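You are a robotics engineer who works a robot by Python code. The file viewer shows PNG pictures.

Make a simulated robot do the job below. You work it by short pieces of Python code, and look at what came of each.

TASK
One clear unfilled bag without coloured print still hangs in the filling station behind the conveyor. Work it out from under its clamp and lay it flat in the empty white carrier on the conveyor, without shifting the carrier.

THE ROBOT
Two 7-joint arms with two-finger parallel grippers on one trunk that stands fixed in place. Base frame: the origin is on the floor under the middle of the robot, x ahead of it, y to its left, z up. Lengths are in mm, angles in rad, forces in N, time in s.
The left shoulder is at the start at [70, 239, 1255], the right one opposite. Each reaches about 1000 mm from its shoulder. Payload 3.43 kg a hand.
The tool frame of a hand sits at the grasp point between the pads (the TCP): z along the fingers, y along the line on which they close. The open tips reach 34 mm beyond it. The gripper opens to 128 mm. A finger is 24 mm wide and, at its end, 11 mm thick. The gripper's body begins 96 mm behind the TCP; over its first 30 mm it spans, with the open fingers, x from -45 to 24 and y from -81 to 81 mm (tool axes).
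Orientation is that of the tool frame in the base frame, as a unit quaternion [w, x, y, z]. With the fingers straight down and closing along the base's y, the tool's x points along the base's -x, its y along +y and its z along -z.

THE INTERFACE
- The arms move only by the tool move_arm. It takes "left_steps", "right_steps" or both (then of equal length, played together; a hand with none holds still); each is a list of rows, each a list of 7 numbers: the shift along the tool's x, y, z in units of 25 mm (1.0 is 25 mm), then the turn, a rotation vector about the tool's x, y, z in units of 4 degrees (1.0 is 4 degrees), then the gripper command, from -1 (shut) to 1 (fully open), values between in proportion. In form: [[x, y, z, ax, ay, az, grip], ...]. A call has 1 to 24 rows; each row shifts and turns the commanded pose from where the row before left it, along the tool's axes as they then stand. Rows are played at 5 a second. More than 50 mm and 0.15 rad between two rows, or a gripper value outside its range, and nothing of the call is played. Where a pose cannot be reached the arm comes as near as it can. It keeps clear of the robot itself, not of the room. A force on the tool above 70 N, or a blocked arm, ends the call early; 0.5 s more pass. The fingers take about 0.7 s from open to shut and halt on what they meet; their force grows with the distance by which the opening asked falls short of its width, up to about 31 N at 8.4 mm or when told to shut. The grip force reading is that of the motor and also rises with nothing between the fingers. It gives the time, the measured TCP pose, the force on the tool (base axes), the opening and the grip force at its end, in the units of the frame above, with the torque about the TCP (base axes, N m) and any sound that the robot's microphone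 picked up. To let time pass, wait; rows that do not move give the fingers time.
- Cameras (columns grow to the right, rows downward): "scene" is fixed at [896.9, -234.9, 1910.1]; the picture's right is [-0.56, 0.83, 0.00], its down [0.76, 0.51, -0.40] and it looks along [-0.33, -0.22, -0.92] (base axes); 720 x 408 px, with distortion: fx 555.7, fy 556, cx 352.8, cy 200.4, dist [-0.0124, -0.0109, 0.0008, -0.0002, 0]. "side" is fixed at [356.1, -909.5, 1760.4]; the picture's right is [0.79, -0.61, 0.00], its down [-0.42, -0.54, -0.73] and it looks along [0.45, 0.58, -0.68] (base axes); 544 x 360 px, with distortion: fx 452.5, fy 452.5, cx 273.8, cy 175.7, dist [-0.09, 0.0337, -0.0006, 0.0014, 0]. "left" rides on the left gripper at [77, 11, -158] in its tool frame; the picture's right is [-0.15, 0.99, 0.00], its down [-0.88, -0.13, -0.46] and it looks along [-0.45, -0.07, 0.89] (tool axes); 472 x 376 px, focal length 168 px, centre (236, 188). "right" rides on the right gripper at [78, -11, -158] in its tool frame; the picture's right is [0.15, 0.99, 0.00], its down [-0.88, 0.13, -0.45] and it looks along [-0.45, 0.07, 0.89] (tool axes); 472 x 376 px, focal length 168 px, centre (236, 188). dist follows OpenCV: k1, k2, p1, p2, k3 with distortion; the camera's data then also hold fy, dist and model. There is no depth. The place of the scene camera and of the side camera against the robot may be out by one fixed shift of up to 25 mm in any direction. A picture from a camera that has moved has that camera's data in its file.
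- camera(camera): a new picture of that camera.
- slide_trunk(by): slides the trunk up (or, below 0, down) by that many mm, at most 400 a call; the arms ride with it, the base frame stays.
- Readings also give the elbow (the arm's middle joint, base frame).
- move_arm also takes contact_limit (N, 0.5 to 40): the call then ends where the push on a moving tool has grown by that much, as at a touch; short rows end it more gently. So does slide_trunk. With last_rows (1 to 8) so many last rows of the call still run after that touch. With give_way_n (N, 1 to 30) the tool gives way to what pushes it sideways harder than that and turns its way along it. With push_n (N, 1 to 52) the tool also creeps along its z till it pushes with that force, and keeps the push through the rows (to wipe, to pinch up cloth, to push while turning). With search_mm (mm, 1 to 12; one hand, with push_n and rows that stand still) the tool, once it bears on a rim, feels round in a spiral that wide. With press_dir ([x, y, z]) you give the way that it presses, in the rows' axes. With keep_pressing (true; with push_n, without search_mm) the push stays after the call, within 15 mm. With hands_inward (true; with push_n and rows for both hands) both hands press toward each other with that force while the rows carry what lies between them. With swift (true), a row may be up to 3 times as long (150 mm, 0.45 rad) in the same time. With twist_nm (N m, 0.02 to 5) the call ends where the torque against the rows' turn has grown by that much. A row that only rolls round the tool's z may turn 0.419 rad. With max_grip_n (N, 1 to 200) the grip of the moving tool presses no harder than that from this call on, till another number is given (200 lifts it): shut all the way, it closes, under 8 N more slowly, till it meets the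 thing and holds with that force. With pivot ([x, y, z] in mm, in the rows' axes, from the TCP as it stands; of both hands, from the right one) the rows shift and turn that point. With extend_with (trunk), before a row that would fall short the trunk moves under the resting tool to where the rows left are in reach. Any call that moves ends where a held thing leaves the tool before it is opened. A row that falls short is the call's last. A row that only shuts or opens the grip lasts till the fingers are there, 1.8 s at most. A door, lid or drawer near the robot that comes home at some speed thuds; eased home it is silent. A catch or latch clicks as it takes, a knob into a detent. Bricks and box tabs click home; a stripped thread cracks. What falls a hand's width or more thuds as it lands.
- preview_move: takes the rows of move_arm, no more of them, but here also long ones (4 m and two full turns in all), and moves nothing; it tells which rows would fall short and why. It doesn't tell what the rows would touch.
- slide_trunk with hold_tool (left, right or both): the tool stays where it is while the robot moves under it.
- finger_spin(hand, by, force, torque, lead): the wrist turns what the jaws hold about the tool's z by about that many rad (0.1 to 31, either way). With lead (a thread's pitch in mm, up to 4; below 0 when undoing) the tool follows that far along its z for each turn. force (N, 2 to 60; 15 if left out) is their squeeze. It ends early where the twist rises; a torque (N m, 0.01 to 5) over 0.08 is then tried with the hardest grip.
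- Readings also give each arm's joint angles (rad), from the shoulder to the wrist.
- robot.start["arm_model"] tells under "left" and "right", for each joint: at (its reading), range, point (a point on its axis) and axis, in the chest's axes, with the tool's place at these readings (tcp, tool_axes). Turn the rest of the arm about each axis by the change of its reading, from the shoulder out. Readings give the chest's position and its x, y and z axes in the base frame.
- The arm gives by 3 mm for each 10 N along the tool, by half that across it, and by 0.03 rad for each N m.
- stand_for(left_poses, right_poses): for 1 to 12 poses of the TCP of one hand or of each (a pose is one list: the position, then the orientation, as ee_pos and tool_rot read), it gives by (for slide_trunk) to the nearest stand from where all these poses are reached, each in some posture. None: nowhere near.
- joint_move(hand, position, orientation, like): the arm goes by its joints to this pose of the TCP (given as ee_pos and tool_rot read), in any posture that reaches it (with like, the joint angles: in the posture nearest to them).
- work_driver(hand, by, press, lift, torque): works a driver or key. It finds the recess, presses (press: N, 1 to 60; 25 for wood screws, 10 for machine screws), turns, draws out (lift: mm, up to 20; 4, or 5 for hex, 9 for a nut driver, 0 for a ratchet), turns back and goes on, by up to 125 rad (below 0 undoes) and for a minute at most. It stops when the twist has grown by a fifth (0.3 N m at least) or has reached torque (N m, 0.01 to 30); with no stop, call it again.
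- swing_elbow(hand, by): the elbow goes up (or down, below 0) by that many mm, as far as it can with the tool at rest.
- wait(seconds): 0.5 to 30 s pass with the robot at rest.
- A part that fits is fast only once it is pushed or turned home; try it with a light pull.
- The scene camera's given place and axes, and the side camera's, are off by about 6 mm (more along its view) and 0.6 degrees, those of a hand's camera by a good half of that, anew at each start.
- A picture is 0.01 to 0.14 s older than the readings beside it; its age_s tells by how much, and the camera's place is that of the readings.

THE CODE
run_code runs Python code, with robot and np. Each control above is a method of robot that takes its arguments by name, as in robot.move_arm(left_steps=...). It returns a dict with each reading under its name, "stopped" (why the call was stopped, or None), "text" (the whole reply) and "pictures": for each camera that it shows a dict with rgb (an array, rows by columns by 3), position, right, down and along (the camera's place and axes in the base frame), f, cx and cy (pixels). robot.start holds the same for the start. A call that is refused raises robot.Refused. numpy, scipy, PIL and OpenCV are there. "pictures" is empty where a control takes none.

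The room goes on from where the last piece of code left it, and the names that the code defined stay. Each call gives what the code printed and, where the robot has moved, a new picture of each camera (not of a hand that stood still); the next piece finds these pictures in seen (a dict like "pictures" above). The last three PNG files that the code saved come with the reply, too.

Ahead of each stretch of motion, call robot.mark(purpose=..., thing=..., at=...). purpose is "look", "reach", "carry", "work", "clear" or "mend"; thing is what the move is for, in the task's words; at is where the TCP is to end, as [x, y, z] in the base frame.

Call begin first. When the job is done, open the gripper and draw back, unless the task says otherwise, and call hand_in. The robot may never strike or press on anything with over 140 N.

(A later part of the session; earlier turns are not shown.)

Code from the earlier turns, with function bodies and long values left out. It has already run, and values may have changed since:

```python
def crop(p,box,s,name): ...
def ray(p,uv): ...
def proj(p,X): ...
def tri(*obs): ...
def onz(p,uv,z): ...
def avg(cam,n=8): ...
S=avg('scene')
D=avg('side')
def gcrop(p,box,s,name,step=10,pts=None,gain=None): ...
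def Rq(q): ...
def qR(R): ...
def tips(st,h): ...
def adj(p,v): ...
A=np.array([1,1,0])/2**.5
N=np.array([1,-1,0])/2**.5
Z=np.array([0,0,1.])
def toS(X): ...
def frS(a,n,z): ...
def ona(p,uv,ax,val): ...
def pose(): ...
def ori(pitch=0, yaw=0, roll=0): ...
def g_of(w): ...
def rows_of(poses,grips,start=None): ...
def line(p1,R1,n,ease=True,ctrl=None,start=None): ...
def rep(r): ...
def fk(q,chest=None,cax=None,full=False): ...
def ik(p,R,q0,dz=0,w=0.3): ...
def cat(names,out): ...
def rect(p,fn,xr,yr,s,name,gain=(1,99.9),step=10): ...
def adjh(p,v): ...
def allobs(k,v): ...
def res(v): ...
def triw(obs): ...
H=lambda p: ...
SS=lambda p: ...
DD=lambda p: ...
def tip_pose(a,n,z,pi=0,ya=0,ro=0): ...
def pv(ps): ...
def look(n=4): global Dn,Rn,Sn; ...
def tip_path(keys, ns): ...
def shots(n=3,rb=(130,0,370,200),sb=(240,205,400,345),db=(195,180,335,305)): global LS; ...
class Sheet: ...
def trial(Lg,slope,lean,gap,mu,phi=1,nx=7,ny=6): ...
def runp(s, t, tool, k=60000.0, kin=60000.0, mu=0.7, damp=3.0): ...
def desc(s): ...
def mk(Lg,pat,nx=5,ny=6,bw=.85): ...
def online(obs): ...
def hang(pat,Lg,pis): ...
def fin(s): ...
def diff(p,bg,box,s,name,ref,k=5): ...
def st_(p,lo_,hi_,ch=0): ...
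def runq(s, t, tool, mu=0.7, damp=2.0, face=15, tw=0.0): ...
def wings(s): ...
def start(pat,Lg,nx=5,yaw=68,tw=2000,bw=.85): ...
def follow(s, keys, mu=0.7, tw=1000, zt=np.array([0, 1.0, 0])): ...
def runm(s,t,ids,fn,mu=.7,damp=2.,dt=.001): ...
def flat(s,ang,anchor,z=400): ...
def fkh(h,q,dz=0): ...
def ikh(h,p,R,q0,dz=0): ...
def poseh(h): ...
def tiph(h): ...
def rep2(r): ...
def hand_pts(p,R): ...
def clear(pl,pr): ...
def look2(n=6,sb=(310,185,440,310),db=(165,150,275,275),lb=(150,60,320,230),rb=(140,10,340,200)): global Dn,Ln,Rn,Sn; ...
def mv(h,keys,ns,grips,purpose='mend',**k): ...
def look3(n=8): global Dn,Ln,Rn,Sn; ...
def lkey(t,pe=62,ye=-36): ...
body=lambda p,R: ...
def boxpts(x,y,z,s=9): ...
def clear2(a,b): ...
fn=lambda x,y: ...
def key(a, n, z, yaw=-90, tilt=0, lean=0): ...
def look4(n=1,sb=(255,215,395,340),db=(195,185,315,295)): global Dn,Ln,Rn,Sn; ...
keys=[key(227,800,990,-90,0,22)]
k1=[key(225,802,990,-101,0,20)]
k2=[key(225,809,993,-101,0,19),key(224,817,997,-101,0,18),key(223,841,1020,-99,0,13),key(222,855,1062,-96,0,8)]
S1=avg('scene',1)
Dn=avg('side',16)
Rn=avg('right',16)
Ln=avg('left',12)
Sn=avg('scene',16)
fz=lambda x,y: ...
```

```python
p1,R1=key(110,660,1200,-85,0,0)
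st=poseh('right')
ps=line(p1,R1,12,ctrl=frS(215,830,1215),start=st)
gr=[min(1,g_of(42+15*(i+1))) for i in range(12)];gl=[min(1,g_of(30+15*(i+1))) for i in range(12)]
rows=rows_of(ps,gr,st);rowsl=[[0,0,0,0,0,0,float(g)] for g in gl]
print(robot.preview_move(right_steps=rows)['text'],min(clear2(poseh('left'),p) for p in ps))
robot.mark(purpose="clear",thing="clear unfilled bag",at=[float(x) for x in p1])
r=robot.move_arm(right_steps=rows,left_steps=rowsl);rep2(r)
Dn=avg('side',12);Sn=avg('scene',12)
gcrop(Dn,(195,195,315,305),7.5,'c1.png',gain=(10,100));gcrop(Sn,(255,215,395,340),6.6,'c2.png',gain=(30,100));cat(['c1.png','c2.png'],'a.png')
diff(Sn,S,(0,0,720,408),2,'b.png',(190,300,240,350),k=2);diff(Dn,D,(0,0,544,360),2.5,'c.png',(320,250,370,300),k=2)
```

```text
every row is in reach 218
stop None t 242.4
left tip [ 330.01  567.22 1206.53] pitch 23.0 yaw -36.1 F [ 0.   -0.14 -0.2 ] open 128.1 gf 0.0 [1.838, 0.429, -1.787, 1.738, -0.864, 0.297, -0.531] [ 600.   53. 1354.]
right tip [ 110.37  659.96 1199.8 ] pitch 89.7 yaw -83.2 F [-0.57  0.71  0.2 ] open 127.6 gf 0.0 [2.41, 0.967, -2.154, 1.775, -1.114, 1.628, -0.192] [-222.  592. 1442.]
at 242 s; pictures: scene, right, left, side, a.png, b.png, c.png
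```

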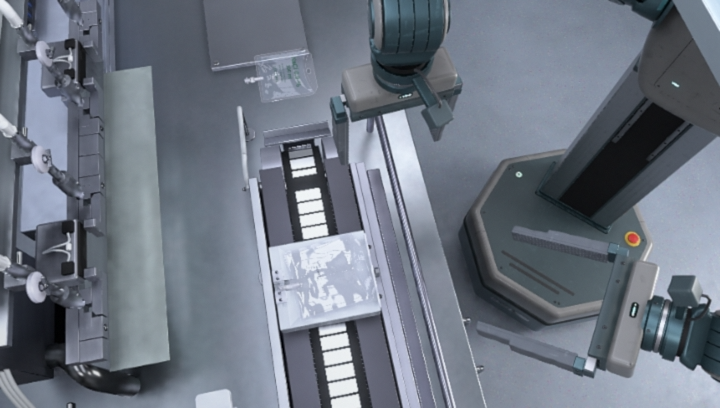

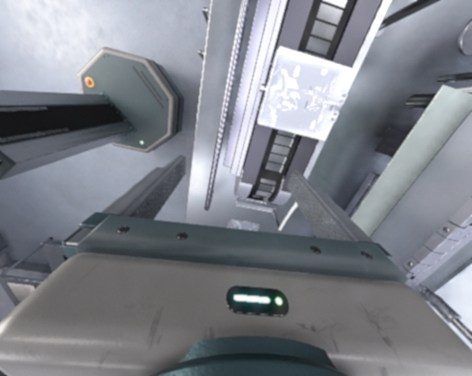

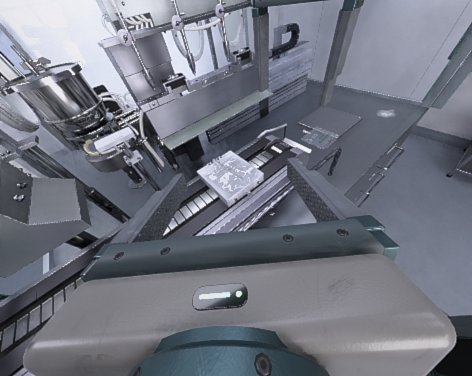

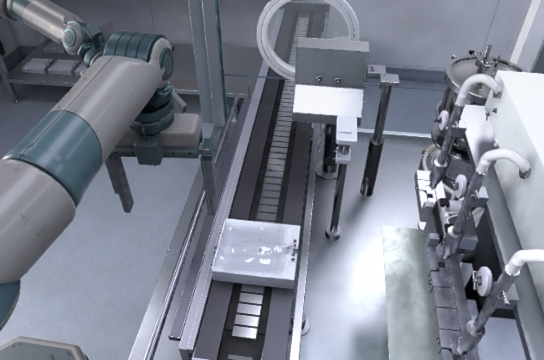

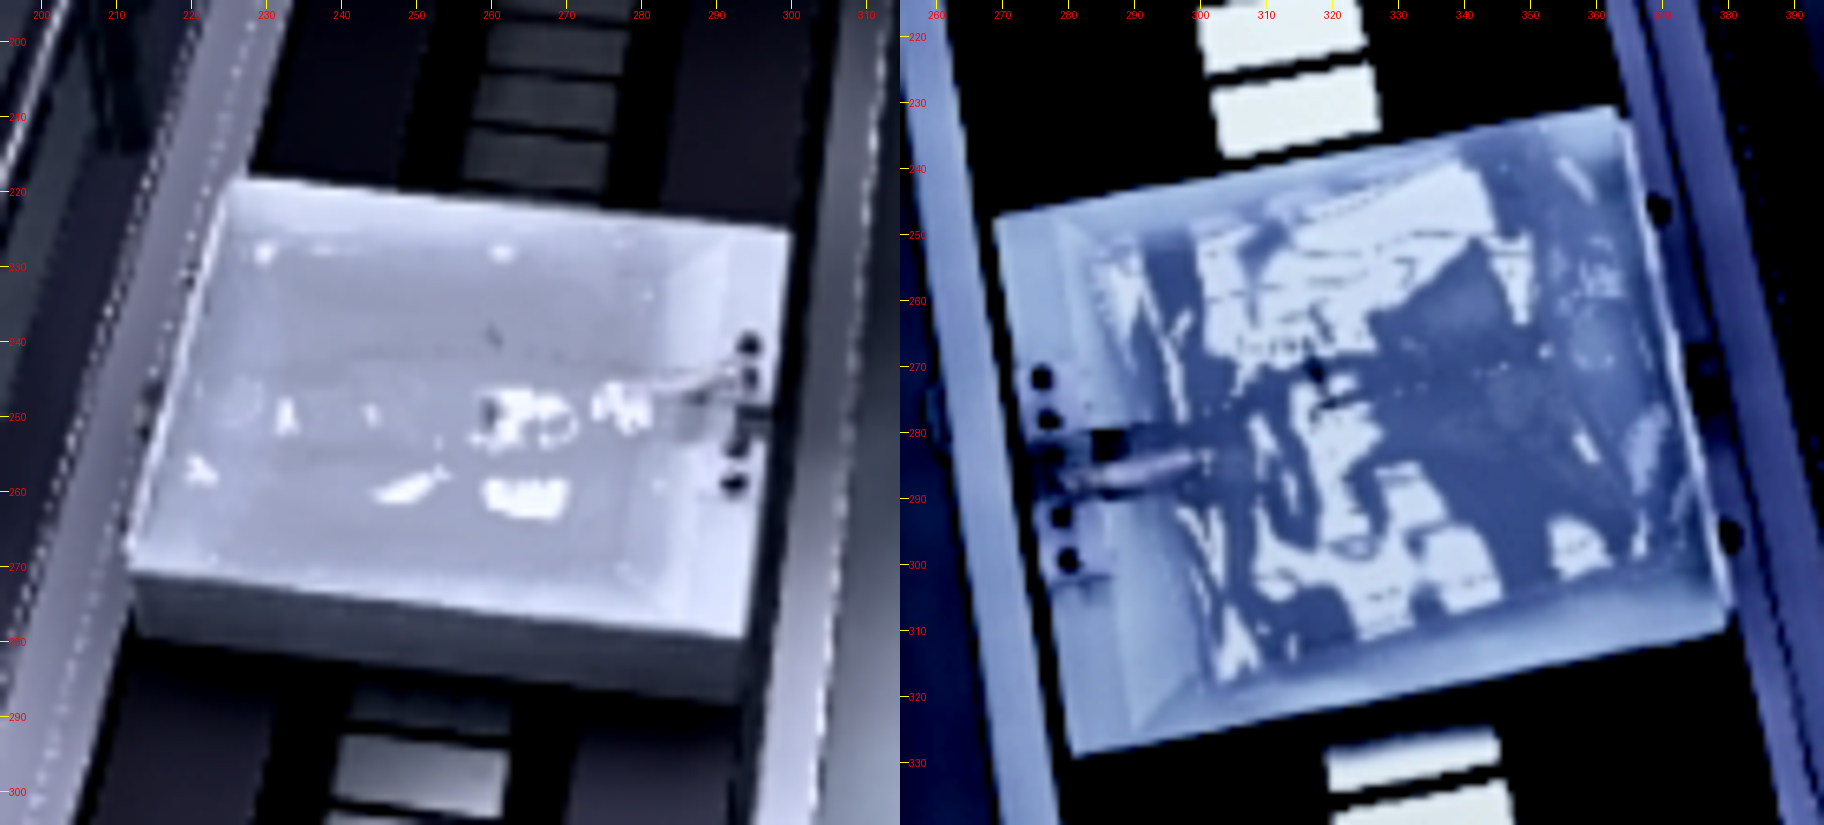

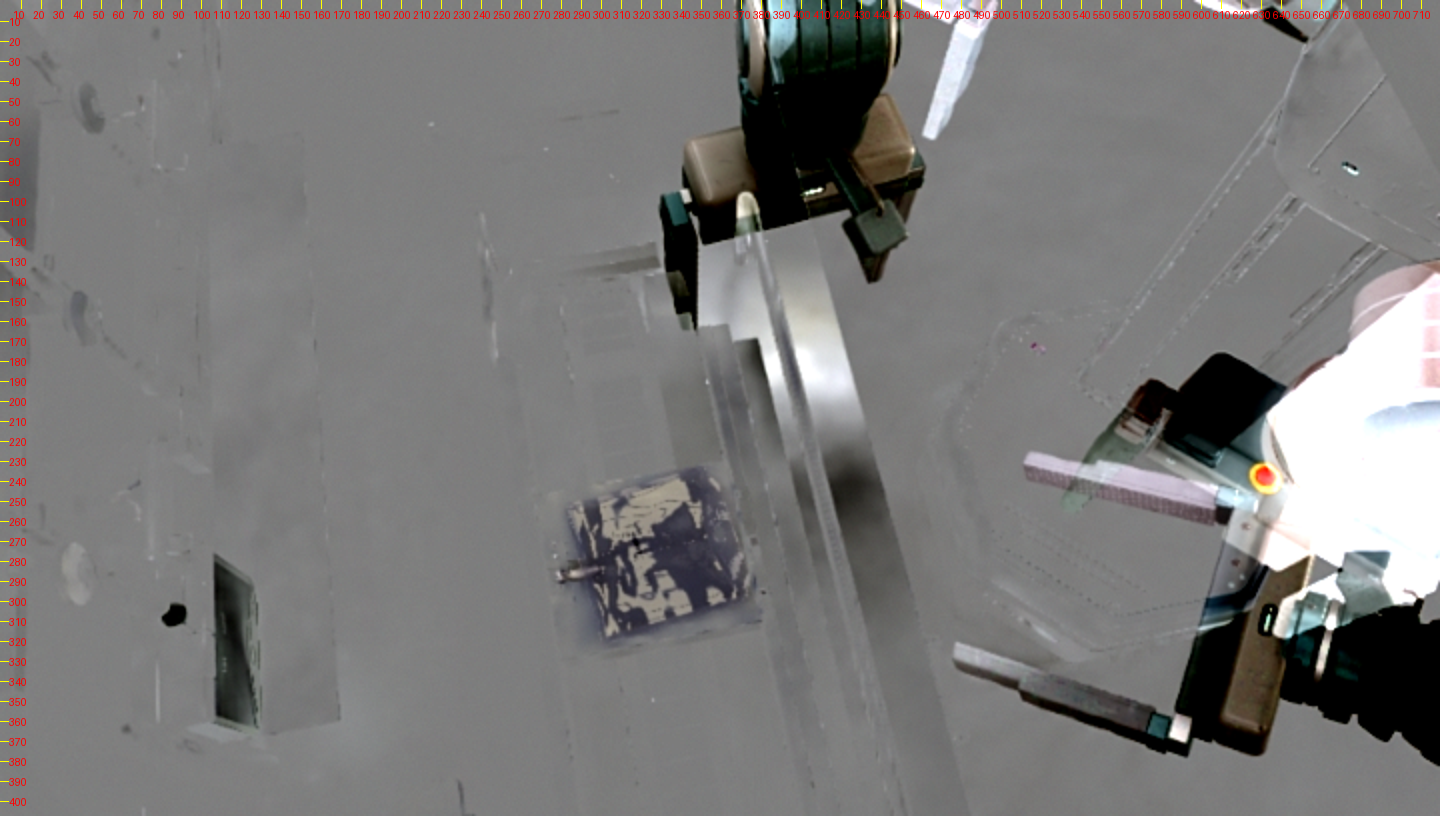

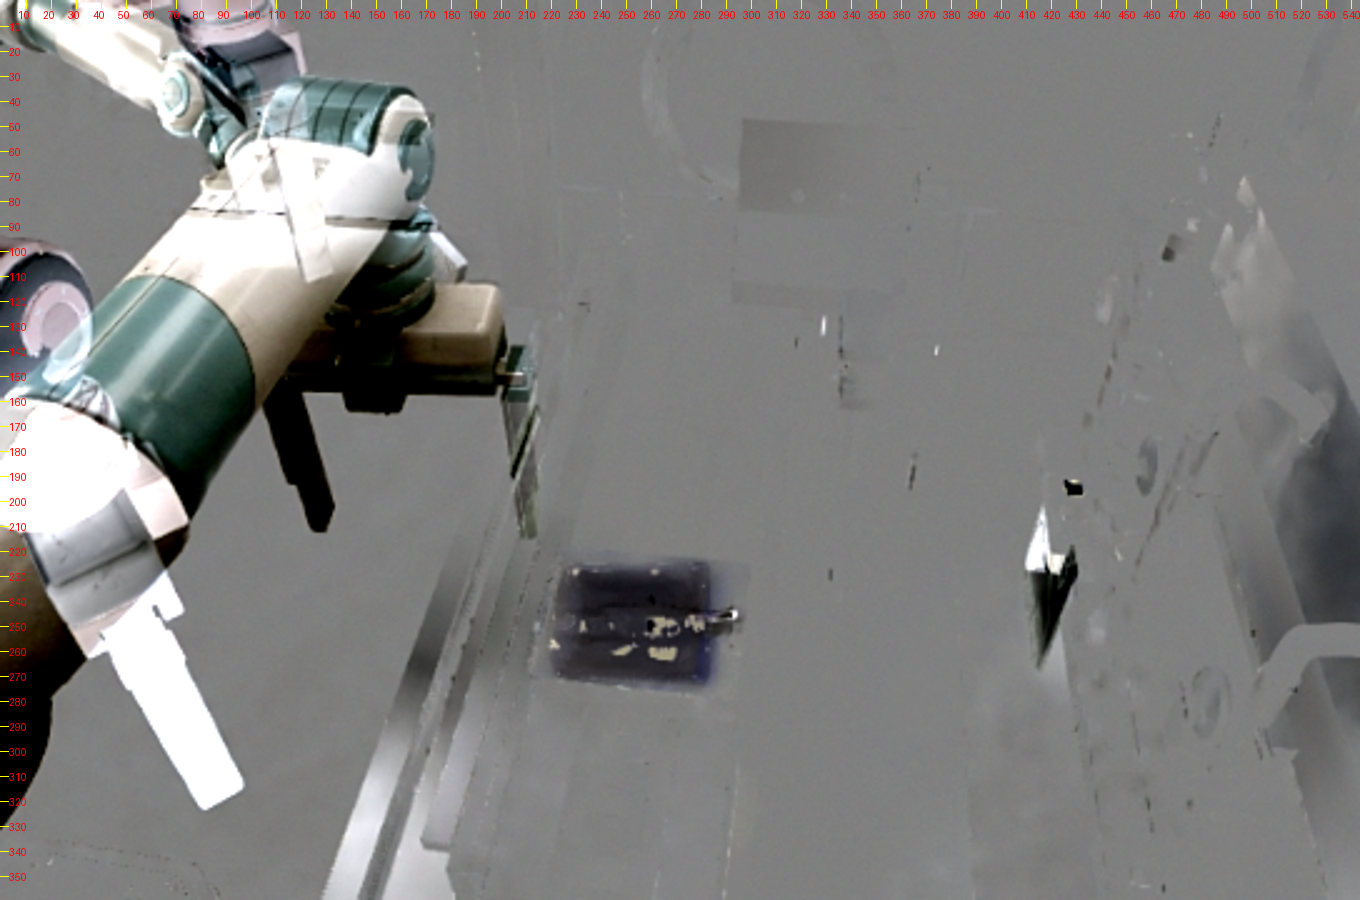

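Request:
hand_in()

```text
Handed in.
```

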